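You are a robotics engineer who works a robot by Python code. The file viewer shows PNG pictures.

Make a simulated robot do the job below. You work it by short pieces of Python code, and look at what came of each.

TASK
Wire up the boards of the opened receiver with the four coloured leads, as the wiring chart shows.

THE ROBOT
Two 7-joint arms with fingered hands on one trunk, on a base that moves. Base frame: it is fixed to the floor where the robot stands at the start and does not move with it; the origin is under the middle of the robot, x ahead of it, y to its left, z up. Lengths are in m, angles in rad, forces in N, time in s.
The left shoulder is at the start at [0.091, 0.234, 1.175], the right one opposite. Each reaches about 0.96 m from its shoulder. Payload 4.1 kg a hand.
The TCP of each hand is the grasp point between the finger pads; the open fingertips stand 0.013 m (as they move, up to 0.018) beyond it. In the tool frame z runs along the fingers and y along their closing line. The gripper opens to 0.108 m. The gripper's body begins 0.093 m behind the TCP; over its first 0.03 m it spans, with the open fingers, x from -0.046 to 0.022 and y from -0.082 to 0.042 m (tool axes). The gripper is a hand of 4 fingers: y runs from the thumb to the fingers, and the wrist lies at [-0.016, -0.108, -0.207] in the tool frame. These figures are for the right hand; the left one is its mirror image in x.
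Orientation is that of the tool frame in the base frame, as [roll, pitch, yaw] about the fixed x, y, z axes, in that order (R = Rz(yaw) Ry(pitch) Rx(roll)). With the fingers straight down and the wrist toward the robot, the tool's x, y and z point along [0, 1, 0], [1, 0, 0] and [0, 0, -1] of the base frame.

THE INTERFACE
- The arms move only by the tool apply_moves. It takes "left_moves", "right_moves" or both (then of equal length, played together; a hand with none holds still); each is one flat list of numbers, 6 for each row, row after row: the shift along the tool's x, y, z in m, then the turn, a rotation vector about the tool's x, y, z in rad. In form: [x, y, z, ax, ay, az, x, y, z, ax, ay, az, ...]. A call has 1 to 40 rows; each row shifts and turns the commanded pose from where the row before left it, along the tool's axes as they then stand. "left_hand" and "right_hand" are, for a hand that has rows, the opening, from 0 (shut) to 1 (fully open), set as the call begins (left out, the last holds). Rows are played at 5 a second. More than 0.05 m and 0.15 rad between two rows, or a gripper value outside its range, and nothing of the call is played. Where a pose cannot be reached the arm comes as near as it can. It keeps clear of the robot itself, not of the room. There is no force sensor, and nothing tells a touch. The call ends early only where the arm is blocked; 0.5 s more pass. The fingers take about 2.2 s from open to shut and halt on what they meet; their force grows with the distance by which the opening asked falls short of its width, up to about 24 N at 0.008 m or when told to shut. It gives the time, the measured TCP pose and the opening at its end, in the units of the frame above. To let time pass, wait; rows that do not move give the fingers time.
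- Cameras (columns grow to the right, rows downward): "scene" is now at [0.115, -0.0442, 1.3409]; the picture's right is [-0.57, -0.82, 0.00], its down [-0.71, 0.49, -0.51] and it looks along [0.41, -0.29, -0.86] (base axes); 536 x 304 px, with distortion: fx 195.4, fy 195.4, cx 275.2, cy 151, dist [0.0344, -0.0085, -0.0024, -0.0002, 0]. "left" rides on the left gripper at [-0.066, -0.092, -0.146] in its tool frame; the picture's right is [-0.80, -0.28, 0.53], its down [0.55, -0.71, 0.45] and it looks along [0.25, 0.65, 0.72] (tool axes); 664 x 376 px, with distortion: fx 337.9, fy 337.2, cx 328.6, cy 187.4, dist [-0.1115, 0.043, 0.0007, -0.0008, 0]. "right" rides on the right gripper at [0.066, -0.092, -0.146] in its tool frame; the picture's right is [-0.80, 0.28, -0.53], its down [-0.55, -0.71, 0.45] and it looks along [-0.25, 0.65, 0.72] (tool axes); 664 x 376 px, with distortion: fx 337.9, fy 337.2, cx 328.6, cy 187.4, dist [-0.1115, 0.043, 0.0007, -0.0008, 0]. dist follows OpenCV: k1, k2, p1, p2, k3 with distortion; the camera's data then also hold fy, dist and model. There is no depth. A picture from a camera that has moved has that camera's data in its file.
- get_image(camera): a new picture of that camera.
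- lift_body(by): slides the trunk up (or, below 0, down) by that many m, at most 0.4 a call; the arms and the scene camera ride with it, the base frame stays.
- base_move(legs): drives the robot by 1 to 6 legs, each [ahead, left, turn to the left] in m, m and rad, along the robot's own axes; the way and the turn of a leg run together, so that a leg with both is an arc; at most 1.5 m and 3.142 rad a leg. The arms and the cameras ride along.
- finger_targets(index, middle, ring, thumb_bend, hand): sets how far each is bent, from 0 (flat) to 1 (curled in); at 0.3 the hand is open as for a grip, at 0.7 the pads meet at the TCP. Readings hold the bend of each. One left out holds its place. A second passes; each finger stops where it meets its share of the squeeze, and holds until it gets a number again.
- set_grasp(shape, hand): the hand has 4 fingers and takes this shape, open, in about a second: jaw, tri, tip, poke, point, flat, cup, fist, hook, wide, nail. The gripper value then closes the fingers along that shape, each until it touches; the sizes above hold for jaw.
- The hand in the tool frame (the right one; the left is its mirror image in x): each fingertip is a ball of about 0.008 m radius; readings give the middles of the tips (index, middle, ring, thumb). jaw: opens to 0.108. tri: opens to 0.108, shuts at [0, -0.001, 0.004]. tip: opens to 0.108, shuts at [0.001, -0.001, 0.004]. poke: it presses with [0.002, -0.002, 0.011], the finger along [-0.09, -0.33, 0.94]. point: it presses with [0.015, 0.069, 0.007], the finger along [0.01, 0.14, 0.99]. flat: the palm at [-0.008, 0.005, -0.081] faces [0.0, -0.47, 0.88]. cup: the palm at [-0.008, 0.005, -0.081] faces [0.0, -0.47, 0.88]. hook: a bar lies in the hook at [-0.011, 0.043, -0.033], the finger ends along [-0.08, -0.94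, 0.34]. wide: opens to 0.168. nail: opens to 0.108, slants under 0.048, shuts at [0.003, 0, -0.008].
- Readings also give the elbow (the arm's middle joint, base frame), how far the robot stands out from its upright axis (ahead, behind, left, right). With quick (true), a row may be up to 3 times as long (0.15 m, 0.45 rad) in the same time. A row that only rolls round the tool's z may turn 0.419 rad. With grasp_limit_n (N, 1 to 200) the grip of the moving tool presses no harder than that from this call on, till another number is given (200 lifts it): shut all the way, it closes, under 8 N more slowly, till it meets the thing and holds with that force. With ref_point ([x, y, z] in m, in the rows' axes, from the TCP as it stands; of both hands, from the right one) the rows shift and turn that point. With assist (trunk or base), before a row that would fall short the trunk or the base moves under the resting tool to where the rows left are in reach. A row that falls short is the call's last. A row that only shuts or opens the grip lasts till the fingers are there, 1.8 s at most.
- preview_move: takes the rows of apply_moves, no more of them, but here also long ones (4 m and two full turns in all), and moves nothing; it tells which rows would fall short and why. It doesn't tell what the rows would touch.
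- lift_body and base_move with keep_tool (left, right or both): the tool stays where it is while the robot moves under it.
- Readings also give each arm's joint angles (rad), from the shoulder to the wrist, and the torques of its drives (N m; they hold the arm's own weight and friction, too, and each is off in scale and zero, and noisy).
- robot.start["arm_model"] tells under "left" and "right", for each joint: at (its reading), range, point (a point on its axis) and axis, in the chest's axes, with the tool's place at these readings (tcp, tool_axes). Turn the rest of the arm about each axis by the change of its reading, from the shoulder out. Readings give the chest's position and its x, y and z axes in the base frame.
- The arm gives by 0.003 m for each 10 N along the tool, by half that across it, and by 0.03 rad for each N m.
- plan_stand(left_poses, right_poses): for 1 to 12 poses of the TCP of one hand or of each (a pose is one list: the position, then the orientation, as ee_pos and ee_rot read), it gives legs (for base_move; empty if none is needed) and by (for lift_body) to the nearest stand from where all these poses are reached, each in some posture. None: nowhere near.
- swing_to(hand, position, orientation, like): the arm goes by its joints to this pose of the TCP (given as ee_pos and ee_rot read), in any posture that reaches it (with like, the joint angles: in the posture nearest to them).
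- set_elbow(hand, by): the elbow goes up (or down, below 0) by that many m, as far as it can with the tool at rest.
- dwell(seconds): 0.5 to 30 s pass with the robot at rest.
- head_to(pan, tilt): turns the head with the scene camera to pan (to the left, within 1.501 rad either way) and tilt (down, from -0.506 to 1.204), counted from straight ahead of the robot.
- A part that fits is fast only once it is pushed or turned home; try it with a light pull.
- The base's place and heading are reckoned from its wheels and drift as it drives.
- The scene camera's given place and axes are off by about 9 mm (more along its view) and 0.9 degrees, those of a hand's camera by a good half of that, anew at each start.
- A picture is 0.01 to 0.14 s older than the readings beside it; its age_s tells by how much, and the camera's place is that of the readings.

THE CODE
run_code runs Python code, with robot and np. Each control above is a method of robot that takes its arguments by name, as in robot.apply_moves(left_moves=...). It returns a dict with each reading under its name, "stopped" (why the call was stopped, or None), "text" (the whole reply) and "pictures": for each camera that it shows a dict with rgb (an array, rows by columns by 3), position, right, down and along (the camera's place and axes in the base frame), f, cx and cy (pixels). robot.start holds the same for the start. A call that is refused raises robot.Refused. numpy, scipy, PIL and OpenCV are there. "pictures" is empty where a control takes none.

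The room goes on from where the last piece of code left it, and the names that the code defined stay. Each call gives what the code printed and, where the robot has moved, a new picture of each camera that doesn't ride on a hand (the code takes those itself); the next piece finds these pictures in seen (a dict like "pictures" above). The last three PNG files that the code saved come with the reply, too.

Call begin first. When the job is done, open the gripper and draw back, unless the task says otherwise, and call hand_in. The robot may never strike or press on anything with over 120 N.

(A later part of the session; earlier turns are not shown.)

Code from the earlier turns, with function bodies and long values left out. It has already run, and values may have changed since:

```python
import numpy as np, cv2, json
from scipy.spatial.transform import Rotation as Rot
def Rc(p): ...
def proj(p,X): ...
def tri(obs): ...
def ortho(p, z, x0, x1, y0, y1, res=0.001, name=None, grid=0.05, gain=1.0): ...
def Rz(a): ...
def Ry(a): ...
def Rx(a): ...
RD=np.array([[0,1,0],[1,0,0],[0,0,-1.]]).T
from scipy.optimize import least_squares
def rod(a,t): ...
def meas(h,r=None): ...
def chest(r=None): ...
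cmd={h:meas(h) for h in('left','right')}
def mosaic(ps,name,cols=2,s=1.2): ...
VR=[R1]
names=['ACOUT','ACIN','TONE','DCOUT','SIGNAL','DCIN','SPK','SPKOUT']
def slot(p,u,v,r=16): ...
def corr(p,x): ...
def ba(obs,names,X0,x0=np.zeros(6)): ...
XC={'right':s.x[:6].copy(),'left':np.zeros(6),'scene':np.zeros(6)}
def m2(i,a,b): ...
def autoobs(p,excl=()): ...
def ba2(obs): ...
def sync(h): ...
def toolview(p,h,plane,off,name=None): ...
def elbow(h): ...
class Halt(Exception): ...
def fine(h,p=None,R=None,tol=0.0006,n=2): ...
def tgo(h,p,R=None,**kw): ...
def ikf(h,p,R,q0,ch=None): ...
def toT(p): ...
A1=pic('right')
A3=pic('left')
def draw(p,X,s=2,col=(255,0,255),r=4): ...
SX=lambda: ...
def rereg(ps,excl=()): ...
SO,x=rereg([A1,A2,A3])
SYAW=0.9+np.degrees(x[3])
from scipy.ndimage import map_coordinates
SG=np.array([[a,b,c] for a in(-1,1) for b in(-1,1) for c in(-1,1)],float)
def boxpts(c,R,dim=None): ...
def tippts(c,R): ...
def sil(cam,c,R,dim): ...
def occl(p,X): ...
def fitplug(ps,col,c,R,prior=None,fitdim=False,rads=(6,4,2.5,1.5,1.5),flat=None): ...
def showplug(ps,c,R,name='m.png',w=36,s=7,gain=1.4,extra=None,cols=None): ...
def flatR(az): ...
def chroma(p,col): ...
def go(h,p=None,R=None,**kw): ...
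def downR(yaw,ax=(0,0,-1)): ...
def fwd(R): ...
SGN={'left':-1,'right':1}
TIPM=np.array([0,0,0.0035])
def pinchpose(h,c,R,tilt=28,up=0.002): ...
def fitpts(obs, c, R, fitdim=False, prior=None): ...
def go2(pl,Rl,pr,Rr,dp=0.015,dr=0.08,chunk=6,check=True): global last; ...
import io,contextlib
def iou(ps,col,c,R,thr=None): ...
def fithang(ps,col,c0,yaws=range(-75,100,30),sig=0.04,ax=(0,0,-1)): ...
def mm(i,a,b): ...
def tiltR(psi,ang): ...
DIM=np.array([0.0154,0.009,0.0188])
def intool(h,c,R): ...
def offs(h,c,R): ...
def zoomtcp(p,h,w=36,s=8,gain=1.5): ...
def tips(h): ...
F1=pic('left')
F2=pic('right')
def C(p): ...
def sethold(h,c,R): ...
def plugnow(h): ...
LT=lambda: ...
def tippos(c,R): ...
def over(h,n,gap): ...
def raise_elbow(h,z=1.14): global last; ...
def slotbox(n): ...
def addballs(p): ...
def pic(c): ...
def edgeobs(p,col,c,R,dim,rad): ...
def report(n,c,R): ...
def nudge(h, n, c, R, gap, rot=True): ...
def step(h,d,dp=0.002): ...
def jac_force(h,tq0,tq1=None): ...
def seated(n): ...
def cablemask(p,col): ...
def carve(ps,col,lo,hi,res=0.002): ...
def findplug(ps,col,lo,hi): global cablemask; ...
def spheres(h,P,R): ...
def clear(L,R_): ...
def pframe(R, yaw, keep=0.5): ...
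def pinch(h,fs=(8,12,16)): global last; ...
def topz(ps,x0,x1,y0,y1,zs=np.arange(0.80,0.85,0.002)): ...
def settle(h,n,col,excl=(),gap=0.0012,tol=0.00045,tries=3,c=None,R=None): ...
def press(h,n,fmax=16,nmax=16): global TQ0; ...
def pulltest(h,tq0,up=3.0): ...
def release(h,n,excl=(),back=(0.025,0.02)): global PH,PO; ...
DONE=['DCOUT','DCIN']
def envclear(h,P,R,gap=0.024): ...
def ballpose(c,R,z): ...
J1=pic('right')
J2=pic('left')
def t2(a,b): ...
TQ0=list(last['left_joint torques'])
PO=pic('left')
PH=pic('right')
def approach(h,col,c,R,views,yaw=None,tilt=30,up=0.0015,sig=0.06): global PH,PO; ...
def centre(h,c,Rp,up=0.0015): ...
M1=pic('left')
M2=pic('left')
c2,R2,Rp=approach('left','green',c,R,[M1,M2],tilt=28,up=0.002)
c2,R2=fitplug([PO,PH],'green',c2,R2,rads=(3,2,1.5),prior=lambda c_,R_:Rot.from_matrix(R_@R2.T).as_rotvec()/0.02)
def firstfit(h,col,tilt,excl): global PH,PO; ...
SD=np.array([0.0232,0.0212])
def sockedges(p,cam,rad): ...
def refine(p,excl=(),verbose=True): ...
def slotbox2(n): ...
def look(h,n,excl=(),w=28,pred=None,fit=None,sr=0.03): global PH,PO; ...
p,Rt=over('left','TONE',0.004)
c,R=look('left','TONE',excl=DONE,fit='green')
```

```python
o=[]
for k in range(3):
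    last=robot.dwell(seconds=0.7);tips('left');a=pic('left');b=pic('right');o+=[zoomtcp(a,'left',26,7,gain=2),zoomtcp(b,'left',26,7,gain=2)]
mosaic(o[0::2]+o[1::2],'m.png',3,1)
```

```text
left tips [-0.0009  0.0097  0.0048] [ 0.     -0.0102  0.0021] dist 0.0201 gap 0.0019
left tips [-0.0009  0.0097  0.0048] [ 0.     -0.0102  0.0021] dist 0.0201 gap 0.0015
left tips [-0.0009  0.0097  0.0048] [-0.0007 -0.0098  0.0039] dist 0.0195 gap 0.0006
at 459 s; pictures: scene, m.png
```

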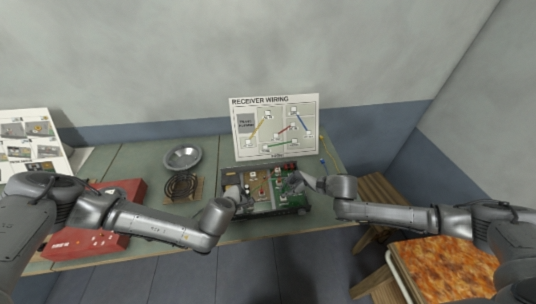

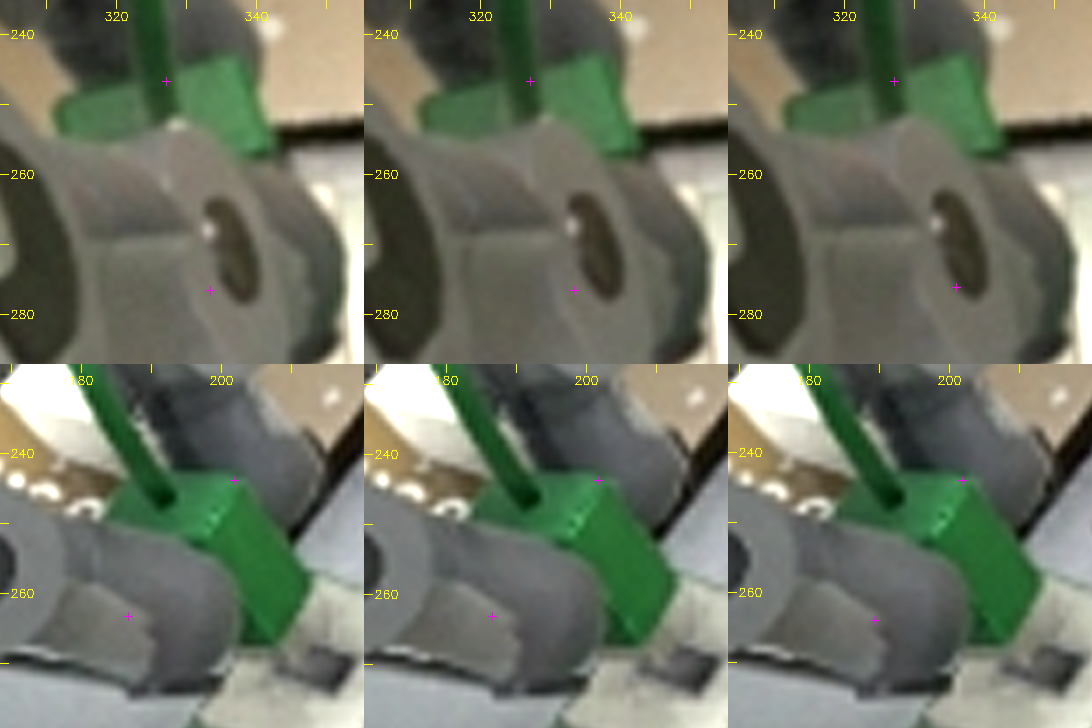

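```python
PH,PO=a,b;refine(PO,DONE+['TONE']);refine(PH,DONE+['TONE'])
o=[(PO,(-1,1,-1),202,243.1),(PO,(-1,-1,-1),198.1,251.7),(PO,(-1,1,1),213.3,257.9),(PO,(-1,-1,1),208,267.7),(PO,(1,-1,-1),183.1,249),(PH,(-1,1,-1),337.7,242.7),(PH,(-1,-1,-1),342.7,256.7),(PH,(1,1,-1),311.1,249.7)]
c,R=fitpts(o,c,R);report('TONE',c,R)
sethold('left',c,R);nudge('left','TONE',c,R,0.003)
c,R=look('left','TONE',excl=DONE,fit='green',sr=0.1)
```

```text
right ['ACIN'] [0.6] edges {'ACOUT': 7, 'ACIN': 28, 'TONE': 10, 'DCOUT': 12, 'SPKOUT': 11} med 0.17 dx [-0.5 -0.8  1.  -3.2  2.7  2. ]
left ['ACIN', 'SIGNAL', 'SPK'] [0.7 0.7 0.6] edges {'ACIN': 28, 'TONE': 1, 'DCOUT': 12, 'SIGNAL': 27, 'DCIN': 9, 'SPK': 28, 'SPKOUT': 7} med 0.24 dx [ 1.9  0.   1.6 -0.2 -0.5  4.5]
res [ 1.3  0.3 -0.3  1.2 -0.   0.3  0.3 -0.2 -2.   2.3  0.2 -0.2 -0.  -0.7
 -0.6 -0.4] 
c [ 0.293  -0.1297  0.8316] axis [-0.0671  0.0748 -0.9949] width [-0.2519  0.9636  0.0894] dim [0.0154 0.009  0.0188]
tip-slot mm [-1.6  2.4  6.4] rot deg [ 4.7  3.3 13.9]
left t=461.0 p [ 0.2903 -0.1275  0.8334] err(mm) [-0.1  2.  -0.7] rot err [ 0.003  0.002 -0.004] gap 0.0014 stopped None
right ['ACIN'] [0.6] edges {'ACOUT': 4, 'ACIN': 28, 'TONE': 3, 'DCOUT': 12, 'SPKOUT': 11} med 0.15 dx [-0.3 -0.7  1.1 -2.2  2.3  2.2]
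left ['ACIN', 'SIGNAL'] [0.6 0.8] edges {'ACIN': 28, 'DCOUT': 13, 'SIGNAL': 28, 'DCIN': 9, 'SPK': 16} med 0.31 dx [ 1.3 -0.4  2.5  1.2 -0.9  4.8]
fit n [40, 16] med res px 0.19 c [ 0.2932 -0.1292  0.8274] axis [-0.0161 -0.0155 -0.9998] width [ 0.1095  0.9938 -0.0171]
tip-slot mm [-0.5  1.4  2.2] rot deg [-0.9  0.9 -7.1]
at 461 s; pictures: scene, m.png
```

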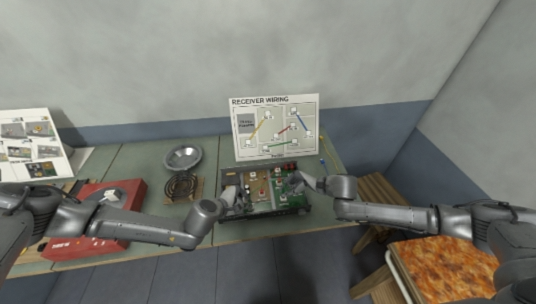

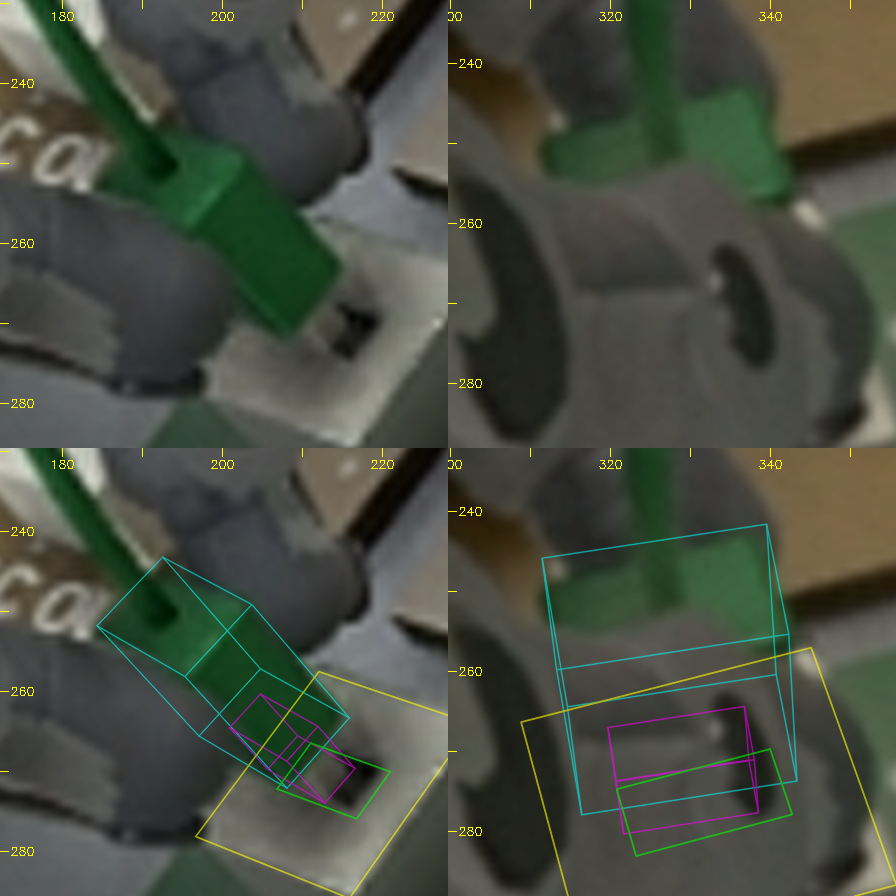

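```python
rows=[]
for p in(A1,A3,J1,F1,F2,J2):
    ob=[o for o in autoobs(p,DONE if any(p is q for q in(J1,J2)) else ()) if not occl(p,SO[o[1]][None])[0]]
    s=least_squares(lambda x:np.r_[np.ravel([(proj(corr(p,XC[p['cam']]+x),SO[n])[0]-s_)/0.15 for _,n,s_ in ob]),x/np.array([.002]*3+[.005]*3)],np.zeros(6),loss='cauchy',x_scale=0.001)
    cam=corr(p,XC[p['cam']]+s.x);rows+=[(cam,e) for e in sockedges(p,cam,2) if e[3] in [o[1] for o in ob]]
Rs=downR(SYAW)
def f(x):
    r=[]
    for cam,(X,q,nn,n) in rows:
        L=Rs.T@(X-SO[n]);L[:2]*=1+x[:2]/SD;r.append((proj(cam,SO[n]+Rs@L+[0,0,x[2]])[0]-q)@nn)
    return r
s=least_squares(f,np.zeros(3),loss='soft_l1',f_scale=0.3,x_scale=0.001);print(s.x,np.median(np.abs(s.fun)),len(rows))
SD=SD+s.x[:2];SDZ=s.x[2]
import inspect
_se=sockedges
def sockedges(p,cam,rad):
    global SO
    keep=SO;SO={n:v+[0,0,SDZ] for n,v in keep.items()}
    try:return _se(p,cam,rad)
    finally:SO=keep
refine(PO,DONE+['TONE']);refine(PH,DONE+['TONE'])
o=[(PO,(-1,1,-1),202.9,248.6),(PO,(-1,-1,-1),196,258.1),(PO,(-1,1,1),215.1,263.4),(PO,(-1,-1,1),208.25,272.1),(PH,(-1,1,-1),337.5,243),(PH,(-1,-1,-1),342.75,256.5),(PH,(1,1,-1),311.25,250)]
c,R=fitpts(o,c,R);report('TONE',c,R);showplug([PO,PH],c,R,w=28,s=8,extra=[slotbox('TONE')],gain=1.8)
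```

```text
[ 0.0004  0.0005 -0.0009] 0.13078393213185266 895
right ['ACIN'] [0.] edges {'ACOUT': 4, 'ACIN': 28, 'TONE': 3, 'DCOUT': 13, 'SPKOUT': 11} med 0.14 dx [-0.1  0.1  1.2 -1.9  2.3  2.1]
left ['ACIN', 'SIGNAL'] [0.1 0.1] edges {'ACIN': 28, 'DCOUT': 13, 'SIGNAL': 28, 'DCIN': 9, 'SPK': 16} med 0.15 dx [ 1.  -0.2  2.7 -0.2 -0.1  5.5]
res [ 0.2  0.4 -0.2  0.2 -0.  -0.3  0.   0.2  0.3 -0.1  0.  -0.4 -0.8  0.1] 
c [ 0.292  -0.1285  0.8262] axis [-0.0196 -0.0053 -0.9998] width [-0.0241  0.9997 -0.0048] dim [0.0154 0.009  0.0188]
tip-slot mm [-1.7  2.2  1. ] rot deg [-0.3  1.1  0.6]
at 461 s; pictures: m.png
```

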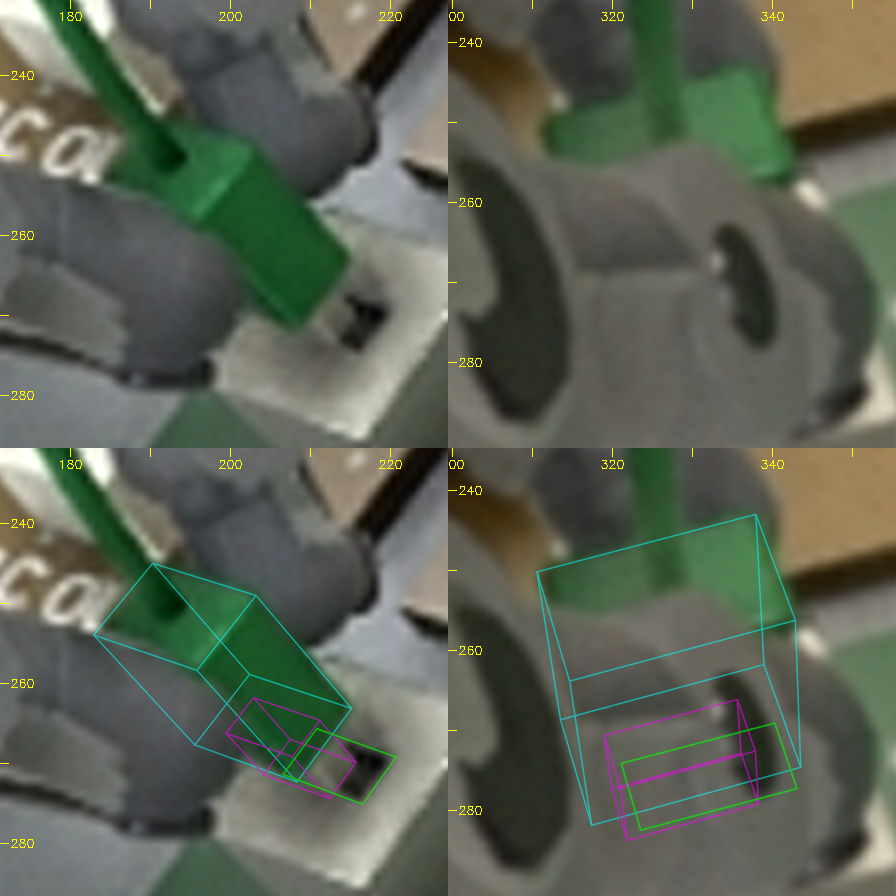

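```python
REF={}
def setref(h,c,R): REF[h]=dict(ps=[PO,PH],c=c.copy(),R=R.copy(),Rh=meas(h)[1]);sethold(h,c,R)
def patchshift(p0,p1,c,R,guess):
    uv=proj(C(p0),boxpts(c,R,DIM*1.15));m=np.zeros(p0['rgb'].shape[:2],'uint8');cv2.fillConvexPoly(m,cv2.convexHull(np.round(uv).astype('int32')),1)
    vv,uu=np.nonzero(m);bl=lambda p:[cv2.GaussianBlur(p['rgb'][...,k].astype('f'),(0,0),0.6) for k in range(3)]
    a=np.stack([b[vv,uu] for b in bl(p0)],1);B=bl(p1)
    def feat(z): s_=z.sum(1,keepdims=True)+30;return np.c_[3*(z-z.mean(1,keepdims=True))/s_*2,0.25*np.log(s_/s_.mean())]
    fa=feat(a)
    def r(d): return (feat(np.stack([map_coordinates(b,[vv+d[1],uu+d[0]],order=1) for b in B],1))-fa).ravel()
    best=min(((np.abs(r(guess+[i,j])).sum(),i,j) for i in range(-4,5) for j in range(-4,5)))
    s=least_squares(r,guess+best[1:]+0.01,loss='soft_l1',f_scale=0.05,diff_step=None,x_scale=1);return s.x
def track(h,n,excl,show=True):
    global PO,PH
    o='left' if h=='right' else 'right';ref=REF[h]
    PO=pic(o);PH=pic(h);refine(PO,[n,*excl],False);refine(PH,[n,*excl],False)
    cp_,Rp_=plugnow(h);ob=[]
    for p0,p1 in zip(ref['ps'],[PO,PH]):
        u0=proj(C(p0),ref['c'])[0];g=proj(C(p1),cp_)[0]-u0 if p1 is PO else np.zeros(2)
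        d=patchshift(p0,p1,ref['c'],ref['R'],g);ob.append((C(p1),*(u0+d)))
    c,e=tri(ob);R=meas(h)[1]@ref['Rh'].T@ref['R'];sethold(h,c,R);print('ray miss',e[0],'own shift',np.round(d,1),end=' ');report(n,c,R)
    if show:showplug([PO,PH],c,R,w=28,s=8,extra=[slotbox(n)],gain=1.6)
    return c,R
def settle(h,n,excl,c,R,gap=0.0012,tol=0.0005,tries=4):
    for k in range(tries):
        with contextlib.redirect_stdout(io.StringIO()):nudge(h,n,c,R,gap,rot=False)
        c,R=track(h,n,excl)
        if np.abs((tippos(c,R)-SO[n])[:2]).max()<tol:break
    return c,R
setref('left',c,R)
c,R=settle('left','TONE',DONE,c,R,gap=0.0015)
```

```text
ray miss 0.0 own shift [0.  0.2] tip-slot mm [ 0.2 -0.6  1.8] rot deg [-0.3  1.1  0.8]
ray miss 0.0 own shift [0.  0.2] tip-slot mm [-0.1 -0.6  2. ] rot deg [-0.3  1.1  0.8]
ray miss 0.0 own shift [0.5 0.2] tip-slot mm [0.  0.2 1.1] rot deg [-0.3  1.1  0.8]
at 463 s; pictures: scene, m.png
```

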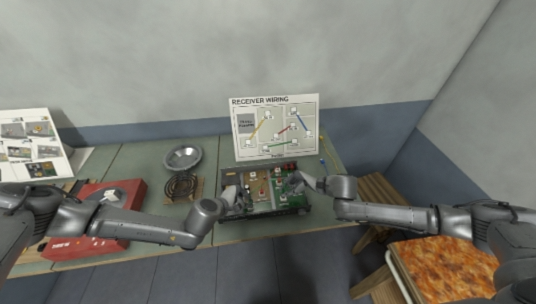

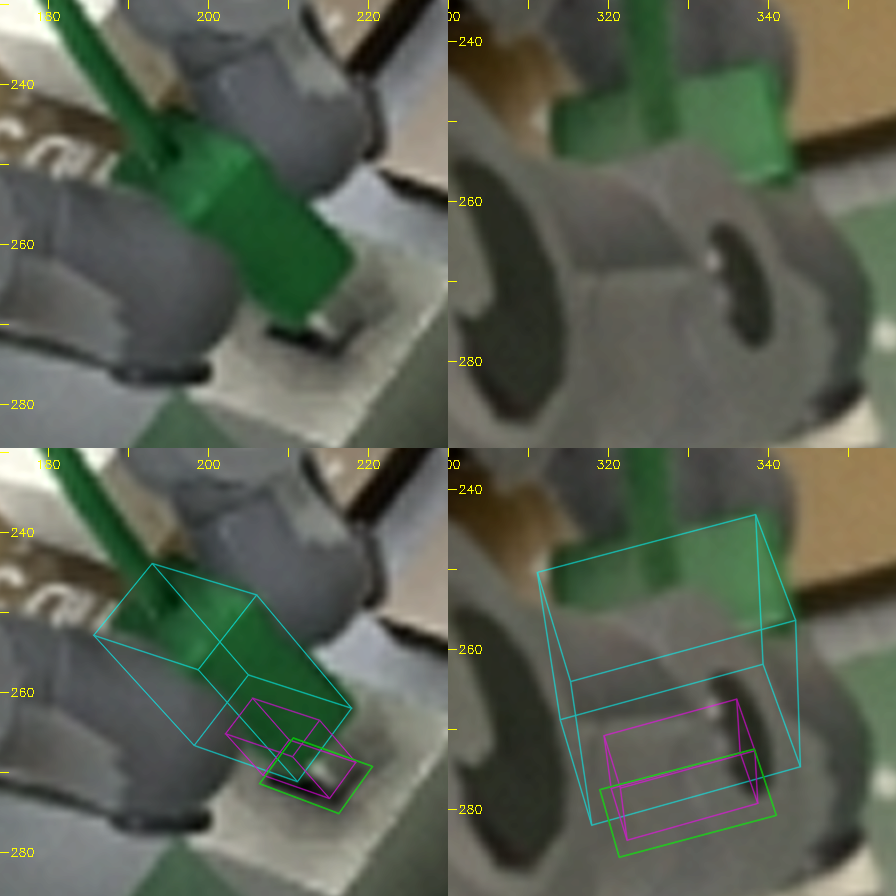

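```python
press('left','TONE');c,R=track('left','TONE',DONE)
```

```text
tip [ 0.6 -0.7  0.4] lag 1.0 F [-1.1  0.9  0.9]
tip [ 0.4  1.1 -2.8] lag -0.7 F [-1.   0.7  3.2]
tip [-0.3  0.5 -1.8] lag 1.8 F [-1.7  0.7  5.6]
tip [-0.1  0.4 -2.2] lag 2.9 F [-2.4  1.3  8.6]
tip [ 0.7 -0.6 -3.9] lag 2.7 F [-4.5  2.4 10. ]
tip [ 0.8  0.3 -5.3] lag 2.8 F [-3.4  1.8 10.4]
tip [-1.  -0.1 -6.2] lag 3.4 F [-3.1  1.3 13.1]
tip [ 1.2 -0.5 -8. ] lag 3.1 F [-3.3  1.2  9.4]
tip [ 1.1 -0.5 -8.2] lag 4.4 F [-3.3  1.  11.6]
tip [ -0.5  -1.  -10.1] lag 4.0 F [-1.7 -0.7 13.7]
tip [ -0.6  -1.  -10.4] lag 5.2 F [-3.3  0.4 17.8]
ray miss 0.0001 own shift [0.2 0.6] tip-slot mm [-0.3  0.2 -8.1] rot deg [-0.5  0.8  0.6]
at 471 s; pictures: scene, m.png
```

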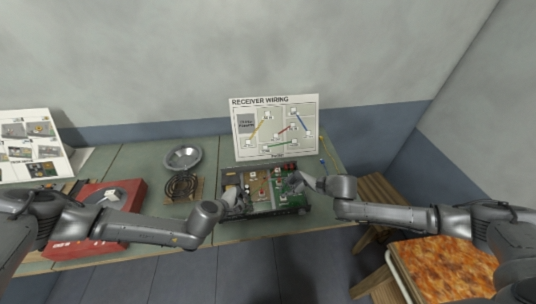

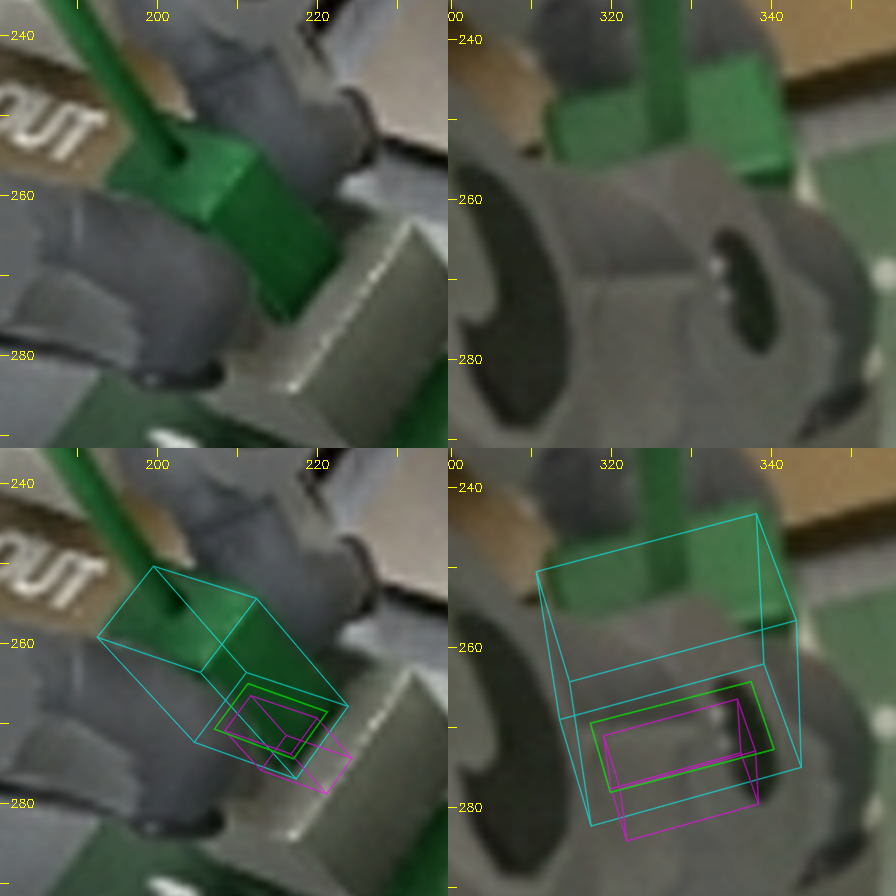

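```python
def release(h,n,excl=(),g=0.25):
    global PO,PH
    o='left' if h=='right' else 'right'
    go(h,grip=g,quiet=True);go(h,grip=g,quiet=True)
    PO=pic(o);PH=pic(h);refine(PO,[n,*excl],False);refine(PH,[n,*excl],False);showplug([PO,PH],*seated(n),w=32,s=7,name='m2.png')
pulltest('left',TQ0,up=3.5)
release('left','TONE',DONE,g=0.16);DONE.append('TONE')
sync('left');P,Rh=cmd['left'];go('left',P+[0,0.012,0.022],Rh,dp=0.008);go('left',P+[0,0.04,0.045],Rh,dp=0.012)
sync('right');tgo('right',[0.312,-0.266,0.862],Rx(30)@RD,dp=0.01,dr=0.05)
tgo('left',[0.30,-0.085,0.885],Rz(-12)@Rx(-55)@RD,dp=0.015);print(envclear('left',*meas('left')),elbow('left'))
c,R=firstfit('right','green',30,DONE);mosaic([PO,PH],'m3.png')
```

```text
F [-2.7  2.3  7.6] rise mm 0.8
   F [-1.6  2.5 -7.1] rise mm 4.3
   F [-7.3  4.  18.4] rise mm 0.8
   F [-3.7  0.5  2.7] rise mm 1.7
left t=478.2 p [ 0.2935 -0.1172  0.8452] err(mm) [-0.3 -0.6  1.9] rot err [-0.001 -0.003  0.002] gap 0.0162 stopped None
left t=479.4 p [ 0.2916 -0.0897  0.8675] err(mm) [-2.3 -1.   1.2] rot err [-0.001 -0.003  0.002] gap 0.0162 stopped None
right t=482.1 p [ 0.3138 -0.2662  0.8616] err(mm) [ 1.8 -0.2 -0.4] rot err [0.    0.001 0.004] gap 0.0024 stopped None
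left t=483.4 p [ 0.2999 -0.0836  0.8838] err(mm) [-0.1  1.4 -1.2] rot err [0.    0.    0.001] gap 0.0162 stopped None
{} [0.0179 0.3476 1.1064]
left ['SIGNAL', 'SPK'] [0. 0.] edges {'ACOUT': 7, 'ACIN': 1, 'TONE': 2, 'DCOUT': 10, 'SIGNAL': 23, 'DCIN': 4, 'SPK': 22, 'SPKOUT': 11} med 0.15 dx [ 0.4 -0.6  2.8 -1.6  1.1  3.9]
right ['ACOUT', 'SPK'] [0.1 0. ] edges {'ACOUT': 27, 'ACIN': 17, 'TONE': 12, 'DCOUT': 15, 'SIGNAL': 7, 'DCIN': 2, 'SPK': 28} med 0.15 dx [ 0.1 -0.3  0.  -1.6  2.4  2. ]
fit n [36, 16] med res px 0.32 c [ 0.315  -0.2676  0.8602] axis [-0.0348  0.0238 -0.9991] width [-0.1987  0.9796  0.0302]
[ 4.8274 -0.914   1.3039]
at 483 s; pictures: scene, m2.png, m.png, m3.png
```

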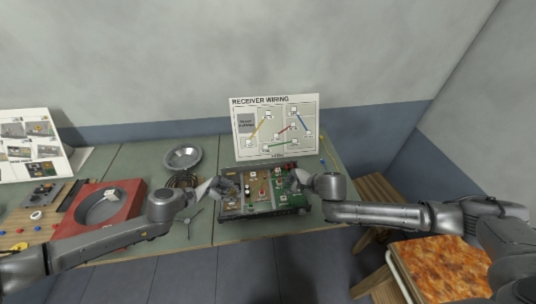

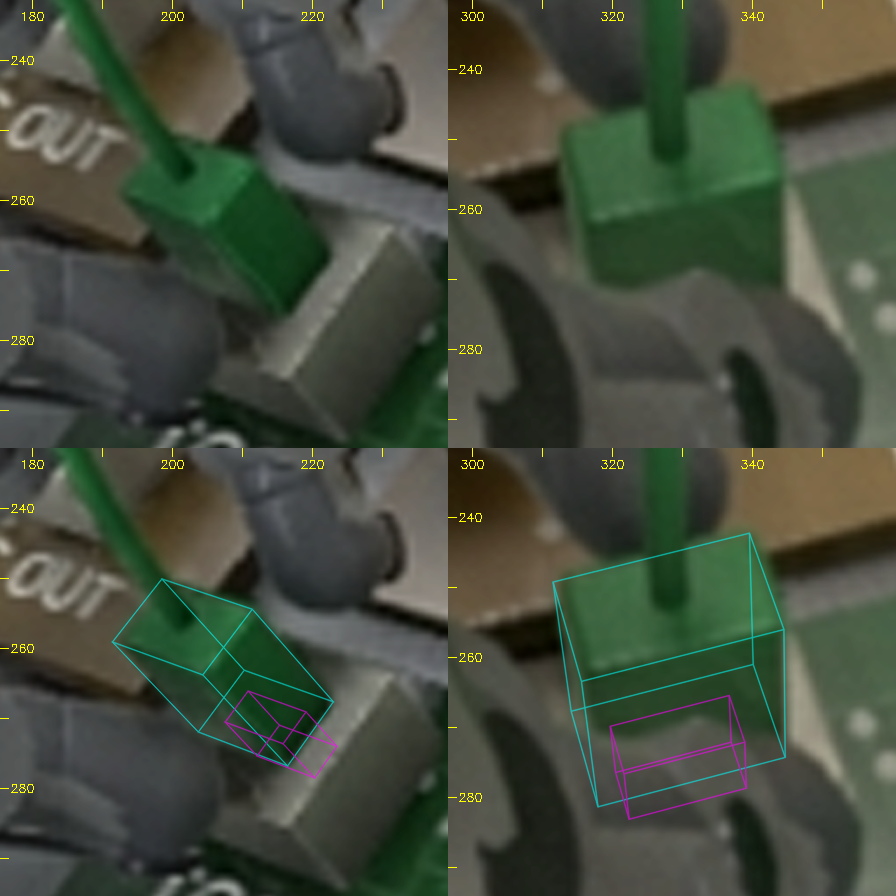

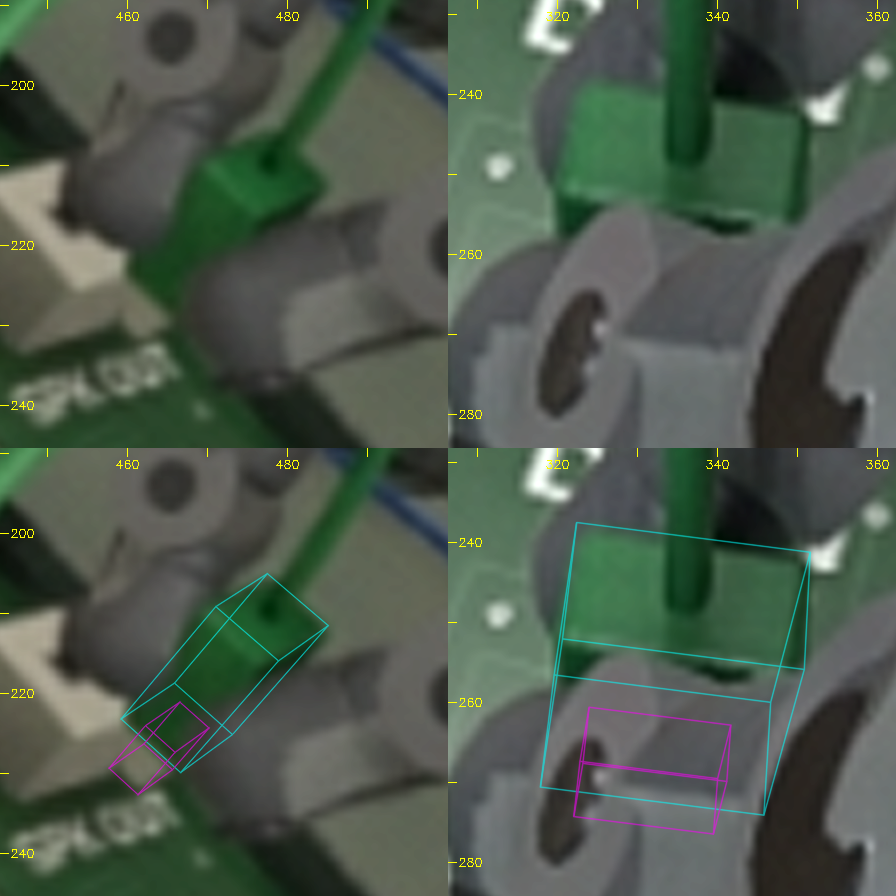

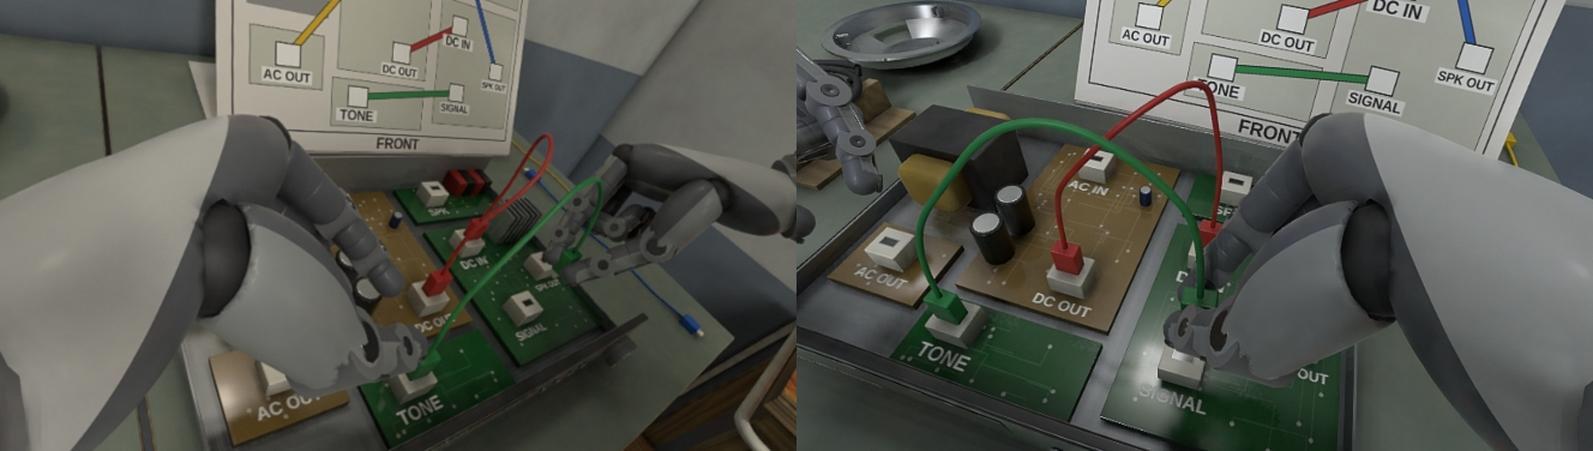

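```python
sync('right');p,Rt=over('right','SIGNAL',0.014);print(envclear('right',*over('right','SIGNAL',-0.008)))
go('right',p,Rt,dp=0.008,dr=0.05);p,Rt=over('right','SIGNAL',0.004);go('right',p,Rt,dp=0.005)
sync('left');tgo('left',[0.235,-0.11,0.875],Rz(-5)@Rx(-50)@RD,dp=0.015);print(elbow('left'))
c,R=look('right','SIGNAL',excl=DONE,fit='green',sr=0.06)
```

```text
{'front': (0.008, 10)}
right t=485.2 p [ 0.3122 -0.2634  0.8395] err(mm) [-1.2 -1.3 -1.4] rot err [-0.001  0.005  0.002] gap 0.0024 stopped None
right t=486.1 p [ 0.3115 -0.2637  0.8296] err(mm) [-1.9 -1.6 -1.3] rot err [-0.002  0.007  0.002] gap 0.0024 stopped None
left t=487.6 p [ 0.2334 -0.1119  0.8763] err(mm) [-1.6 -1.9  1.3] rot err [-0.001  0.001  0.003] gap 0.0162 stopped None
[0.0016 0.3544 1.1044]
left ['ACIN', 'SPK', 'SPKOUT'] [0.1 0.1 0.1] edges {'ACIN': 28, 'TONE': 1, 'DCOUT': 3, 'DCIN': 5, 'SPK': 16, 'SPKOUT': 13} med 0.18 dx [ 0.2 -1.9  2.6  1.7  0.5  2.1]
right [] [] edges {'ACOUT': 16, 'ACIN': 17, 'TONE': 12, 'DCOUT': 14, 'SIGNAL': 2, 'DCIN': 16, 'SPK': 25} med 0.17 dx [ 0.5 -0.1  0.2 -2.3  1.2  1.9]
fit n [33, 19] med res px 0.30 c [ 0.3123 -0.2651  0.829 ] axis [-0.0337 -0.0968 -0.9947] width [ 0.0065  0.9953 -0.097 ]
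tip-slot mm [-2.5 -2.7  3.9] rot deg [-5.6  1.9 -1.3]
at 488 s; pictures: scene, m.png
```

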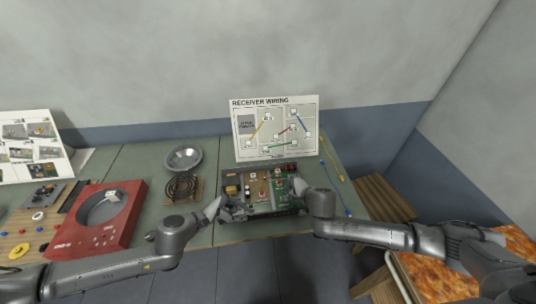

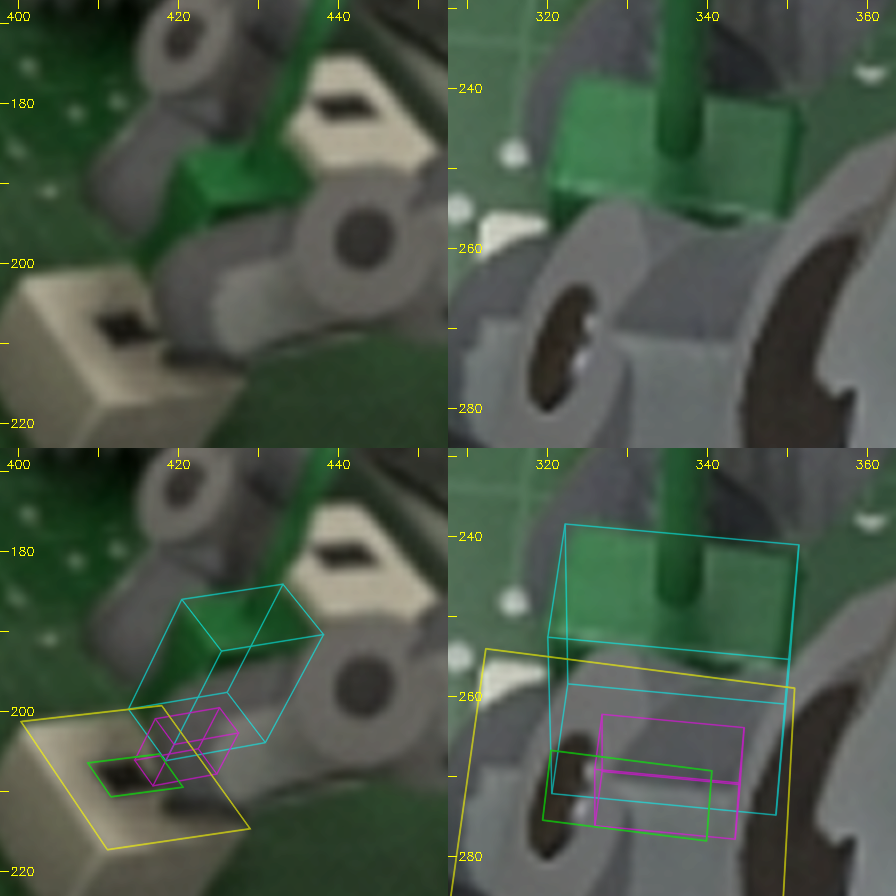

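```python
step('right',[1.5,1.5,1.5])
sync('left');tgo('left',[0.25,-0.075,0.89],Rz(-15)@Rx(-50)@RD,dp=0.015);tgo('left',[0.325,-0.08,0.88],Rz(-35)@Rx(-50)@RD,dp=0.015);print(elbow('left'),envclear('left',*meas('left')))
c,R=look('right','SIGNAL',excl=DONE,fit='green',sr=0.04,w=24)
```

```text
right t=488.2 p [ 0.3142 -0.2619  0.83  ] err(mm) [-0.7 -1.3 -2.4] rot err [-0.002  0.006  0.002] gap 0.0024 stopped None
   tq [9.82, 11.4, 9.77, 7.16, -1.28, 0.03, -0.07] [0.0013, 0.0094, 0.0051] [0.0008, -0.0109, 0.0028]
left t=489.8 p [ 0.2537 -0.0762  0.8911] err(mm) [ 3.7 -1.2  1.1] rot err [ 0.003  0.003 -0.003] gap 0.0162 stopped None
left t=491.5 p [ 0.3274 -0.0795  0.8803] err(mm) [2.4 0.5 0.3] rot err [ 0.004 -0.     0.001] gap 0.0162 stopped None
[0.0981 0.311  1.1501] {}
left ['ACOUT', 'SPK'] [0.3 0. ] edges {'ACOUT': 25, 'TONE': 10, 'DCOUT': 9, 'DCIN': 7, 'SPK': 23, 'SPKOUT': 10} med 0.12 dx [-0.3 -0.7  3.6 -1.5  1.8  2.2]
right [] [] edges {'ACOUT': 16, 'ACIN': 17, 'TONE': 16, 'DCOUT': 14, 'DCIN': 12, 'SPK': 24} med 0.15 dx [ 0.6 -1.8  2.2 -1.9  2.5  4.5]
fit n [24, 16] med res px 0.32 c [ 0.3141 -0.2626  0.8297] axis [-0.0123  0.0386 -0.9992] width [0.0003 0.9993 0.0386]
tip-slot mm [-0.3  2.1  4.5] rot deg [ 2.2  0.7 -0.8]
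at 491 s; pictures: scene, m.png
```

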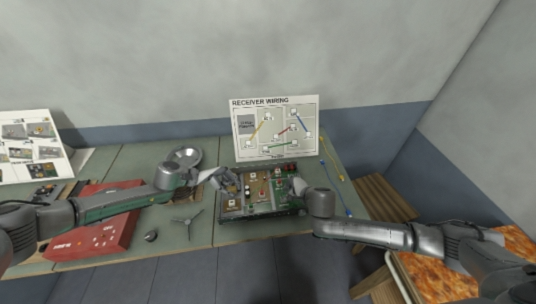

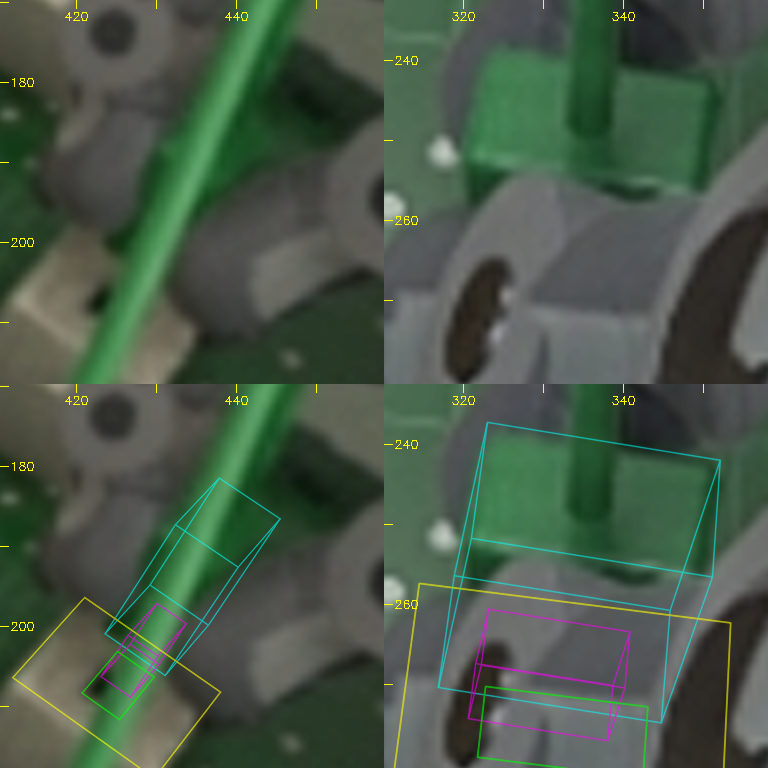

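```python
sync('left');tgo('left',[0.295,-0.085,0.88],Rz(-35)@Rx(-48)@RD,dp=0.015)
c,R=look('right','SIGNAL',excl=DONE,fit='green',sr=0.04,w=24);showplug([PO,PH],c,R,w=22,s=11,gain=2.0,extra=[slotbox('SIGNAL')])
```

```text
left t=492.5 p [ 0.2941 -0.0846  0.8793] err(mm) [-0.9  0.4 -0.7] rot err [-0.001 -0.003 -0.005] gap 0.0162 stopped None
left ['SPK'] [0.] edges {'ACOUT': 13, 'TONE': 2, 'DCOUT': 3, 'DCIN': 7, 'SPK': 23} med 0.15 dx [-0.4 -0.5  2.3 -0.6  0.   1.1]
right [] [] edges {'ACOUT': 16, 'ACIN': 16, 'TONE': 16, 'DCOUT': 14, 'DCIN': 12, 'SPK': 24} med 0.12 dx [ 0.2 -1.6  1.5 -1.3  2.8  4.7]
fit n [30, 16] med res px 0.47 c [ 0.3135 -0.2625  0.8297] axis [-0.0306  0.0013 -0.9995] width [-0.0156  0.9999  0.0018]
tip-slot mm [-1.3  1.5  4.5] rot deg [0.1 1.8 0.1]
at 492 s; pictures: scene, m.png
```

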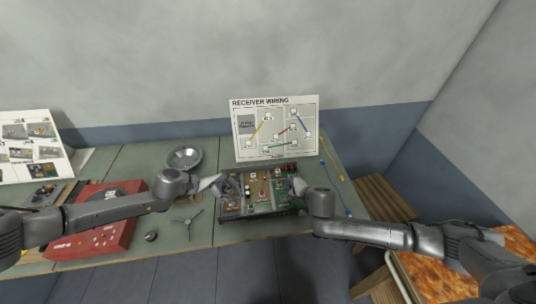

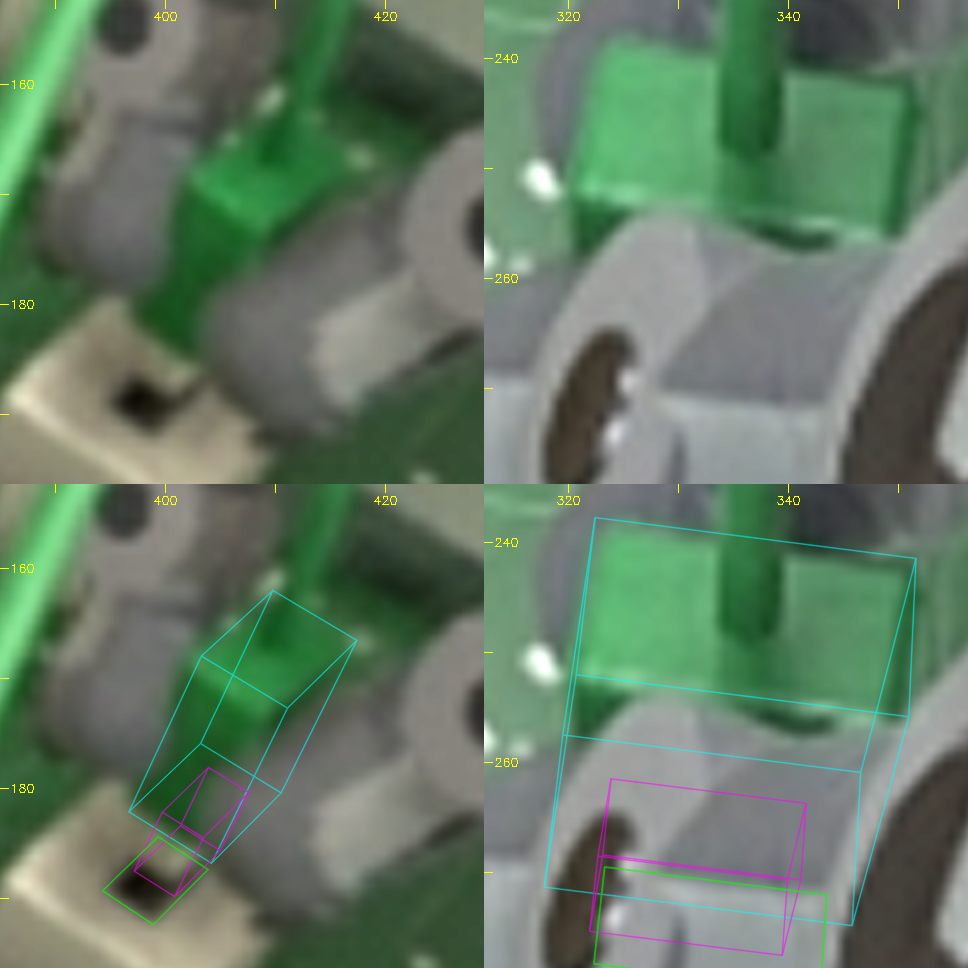

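```python
o=[(PO,(1,1,-1),402.1,168.5),(PO,(1,-1,-1),409.1,172.8),(PO,(-1,-1,-1),416.8,166.9),(PO,(-1,1,-1),410.5,163.1),(PO,(1,1,1),396.6,180.4),(PO,(1,-1,1),403.5,184.6),
(PH,(1,1,-1),323.4,237.9),(PH,(-1,1,-1),351.8,242.7),(PH,(1,-1,-1),320.4,252),(PH,(-1,-1,-1),350.2,256.5)]
c,R=fitpts(o,c,R);report('SIGNAL',c,R);print(offs('right',c,R));setref('right',c,R)
c,R=settle('right','SIGNAL',DONE,c,R,gap=0.0012)
```

```text
res [-0.  -0.2  0.3  0.6  0.8  0.  -0.1 -1.1 -0.3  1.  -0.2  1.9  0.2  0.
  0.7 -0.5 -0.3 -0.1 -0.1  0.1] 
c [ 0.3139 -0.2636  0.829 ] axis [-0.0207 -0.1014 -0.9946] width [ 0.0827  0.9913 -0.1028] dim [0.0154 0.009  0.0188]
tip-slot mm [-0.8 -1.3  3.9] rot deg [-5.9  0.9 -5.6]
[ 4.58   -0.1577  1.6059]
ray miss 0.0001 own shift [-0.1  0.1] tip-slot mm [-0.5  0.2  2.7] rot deg [-5.9  0.9 -5.6]
ray miss 0.0001 own shift [0.1 0.1] tip-slot mm [ 0.3 -0.5  0.3] rot deg [-5.9  0.9 -5.6]
ray miss 0.0001 own shift [-0.2  0.1] tip-slot mm [ 0.3 -0.1  1.5] rot deg [-5.9  0.9 -5.6]
at 494 s; pictures: scene, m.png
```

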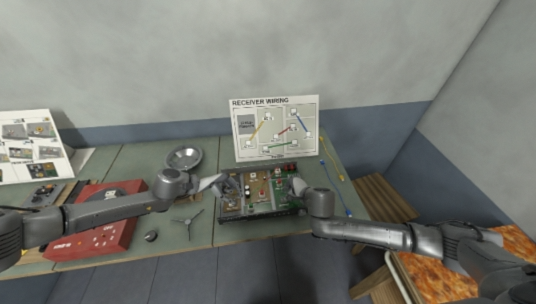

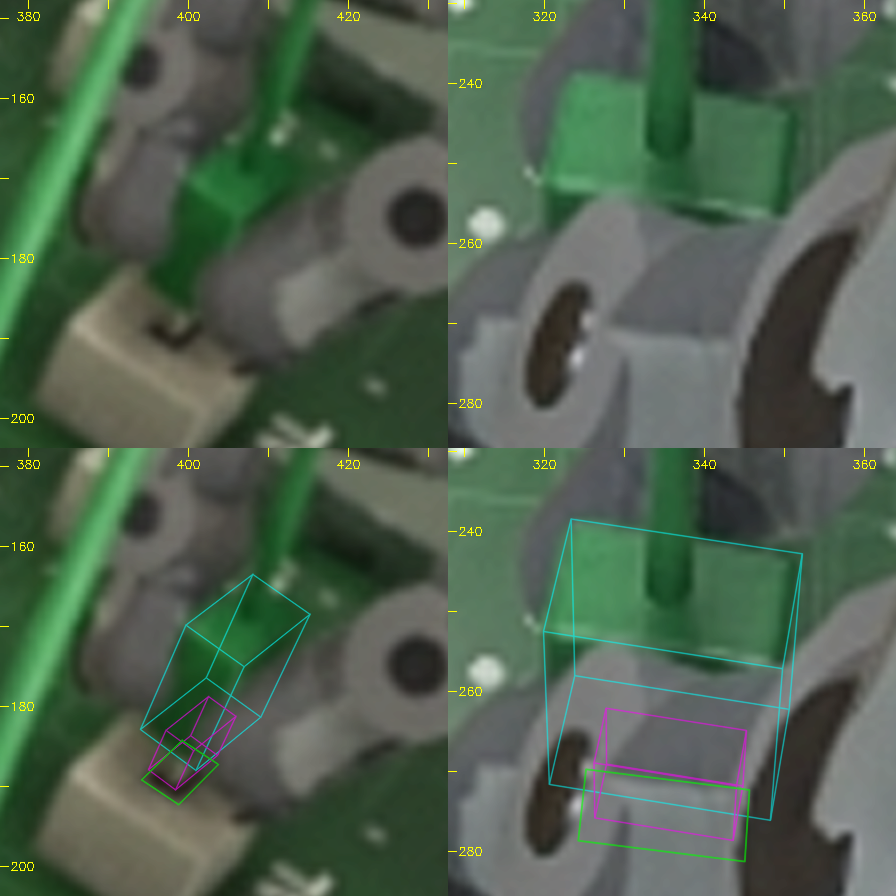

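```python
P,Rh=cmd['right'];dR=Rz(3)@Rx(5.5);tip=tippos(c,R);go('right',tip+[0,0,0.0015]+dR@(P-tip),dR@Rh,dr=0.04)
c,R=track('right','SIGNAL',DONE)
c,R=settle('right','SIGNAL',DONE,c,R,gap=0.0012)
press('right','SIGNAL',fmax=15,nmax=7);c,R=track('right','SIGNAL',DONE)
```

```text
right t=495.3 p [ 0.3161 -0.2615  0.8303] err(mm) [ 0.4 -0.7 -0.7] rot err [-0.005  0.005 -0.002] gap 0.0025 stopped None
ray miss 0.0001 own shift [-0.4  0.1] tip-slot mm [ 0.8 -0.8  4. ] rot deg [-0.6  1.1 -2.8]
ray miss 0.0001 own shift [-0.1  0.1] tip-slot mm [0.2 0.5 1.2] rot deg [-0.6  1.1 -2.8]
tip [-1.2  1.8 -0.9] lag -0.5 F [-1.6 -1.9  3.1]
tip [-0.5  1.4 -1.1] lag 0.8 F [ 0.2 -1.   3.6]
tip [-0.5  1.5 -1.2] lag 2.2 F [-1.4 -2.7  6. ]
tip [ 0.1  1.7 -1.7] lag 3.2 F [-2.5 -1.7  9. ]
tip [ 0.2  2.8 -4.5] lag 1.9 F [0.5 0.3 7.9]
tip [-0.9  2.2 -5.6] lag 2.3 F [-0.   1.8  9.2]
tip [-0.9  2.1 -6. ] lag 3.4 F [0.2 2.8 9.1]
ray miss 0.0002 own shift [-0.7  0.4] tip-slot mm [-0.2  1.7 -4. ] rot deg [-0.5  1.  -2.6]
at 499 s; pictures: scene, m.png
```

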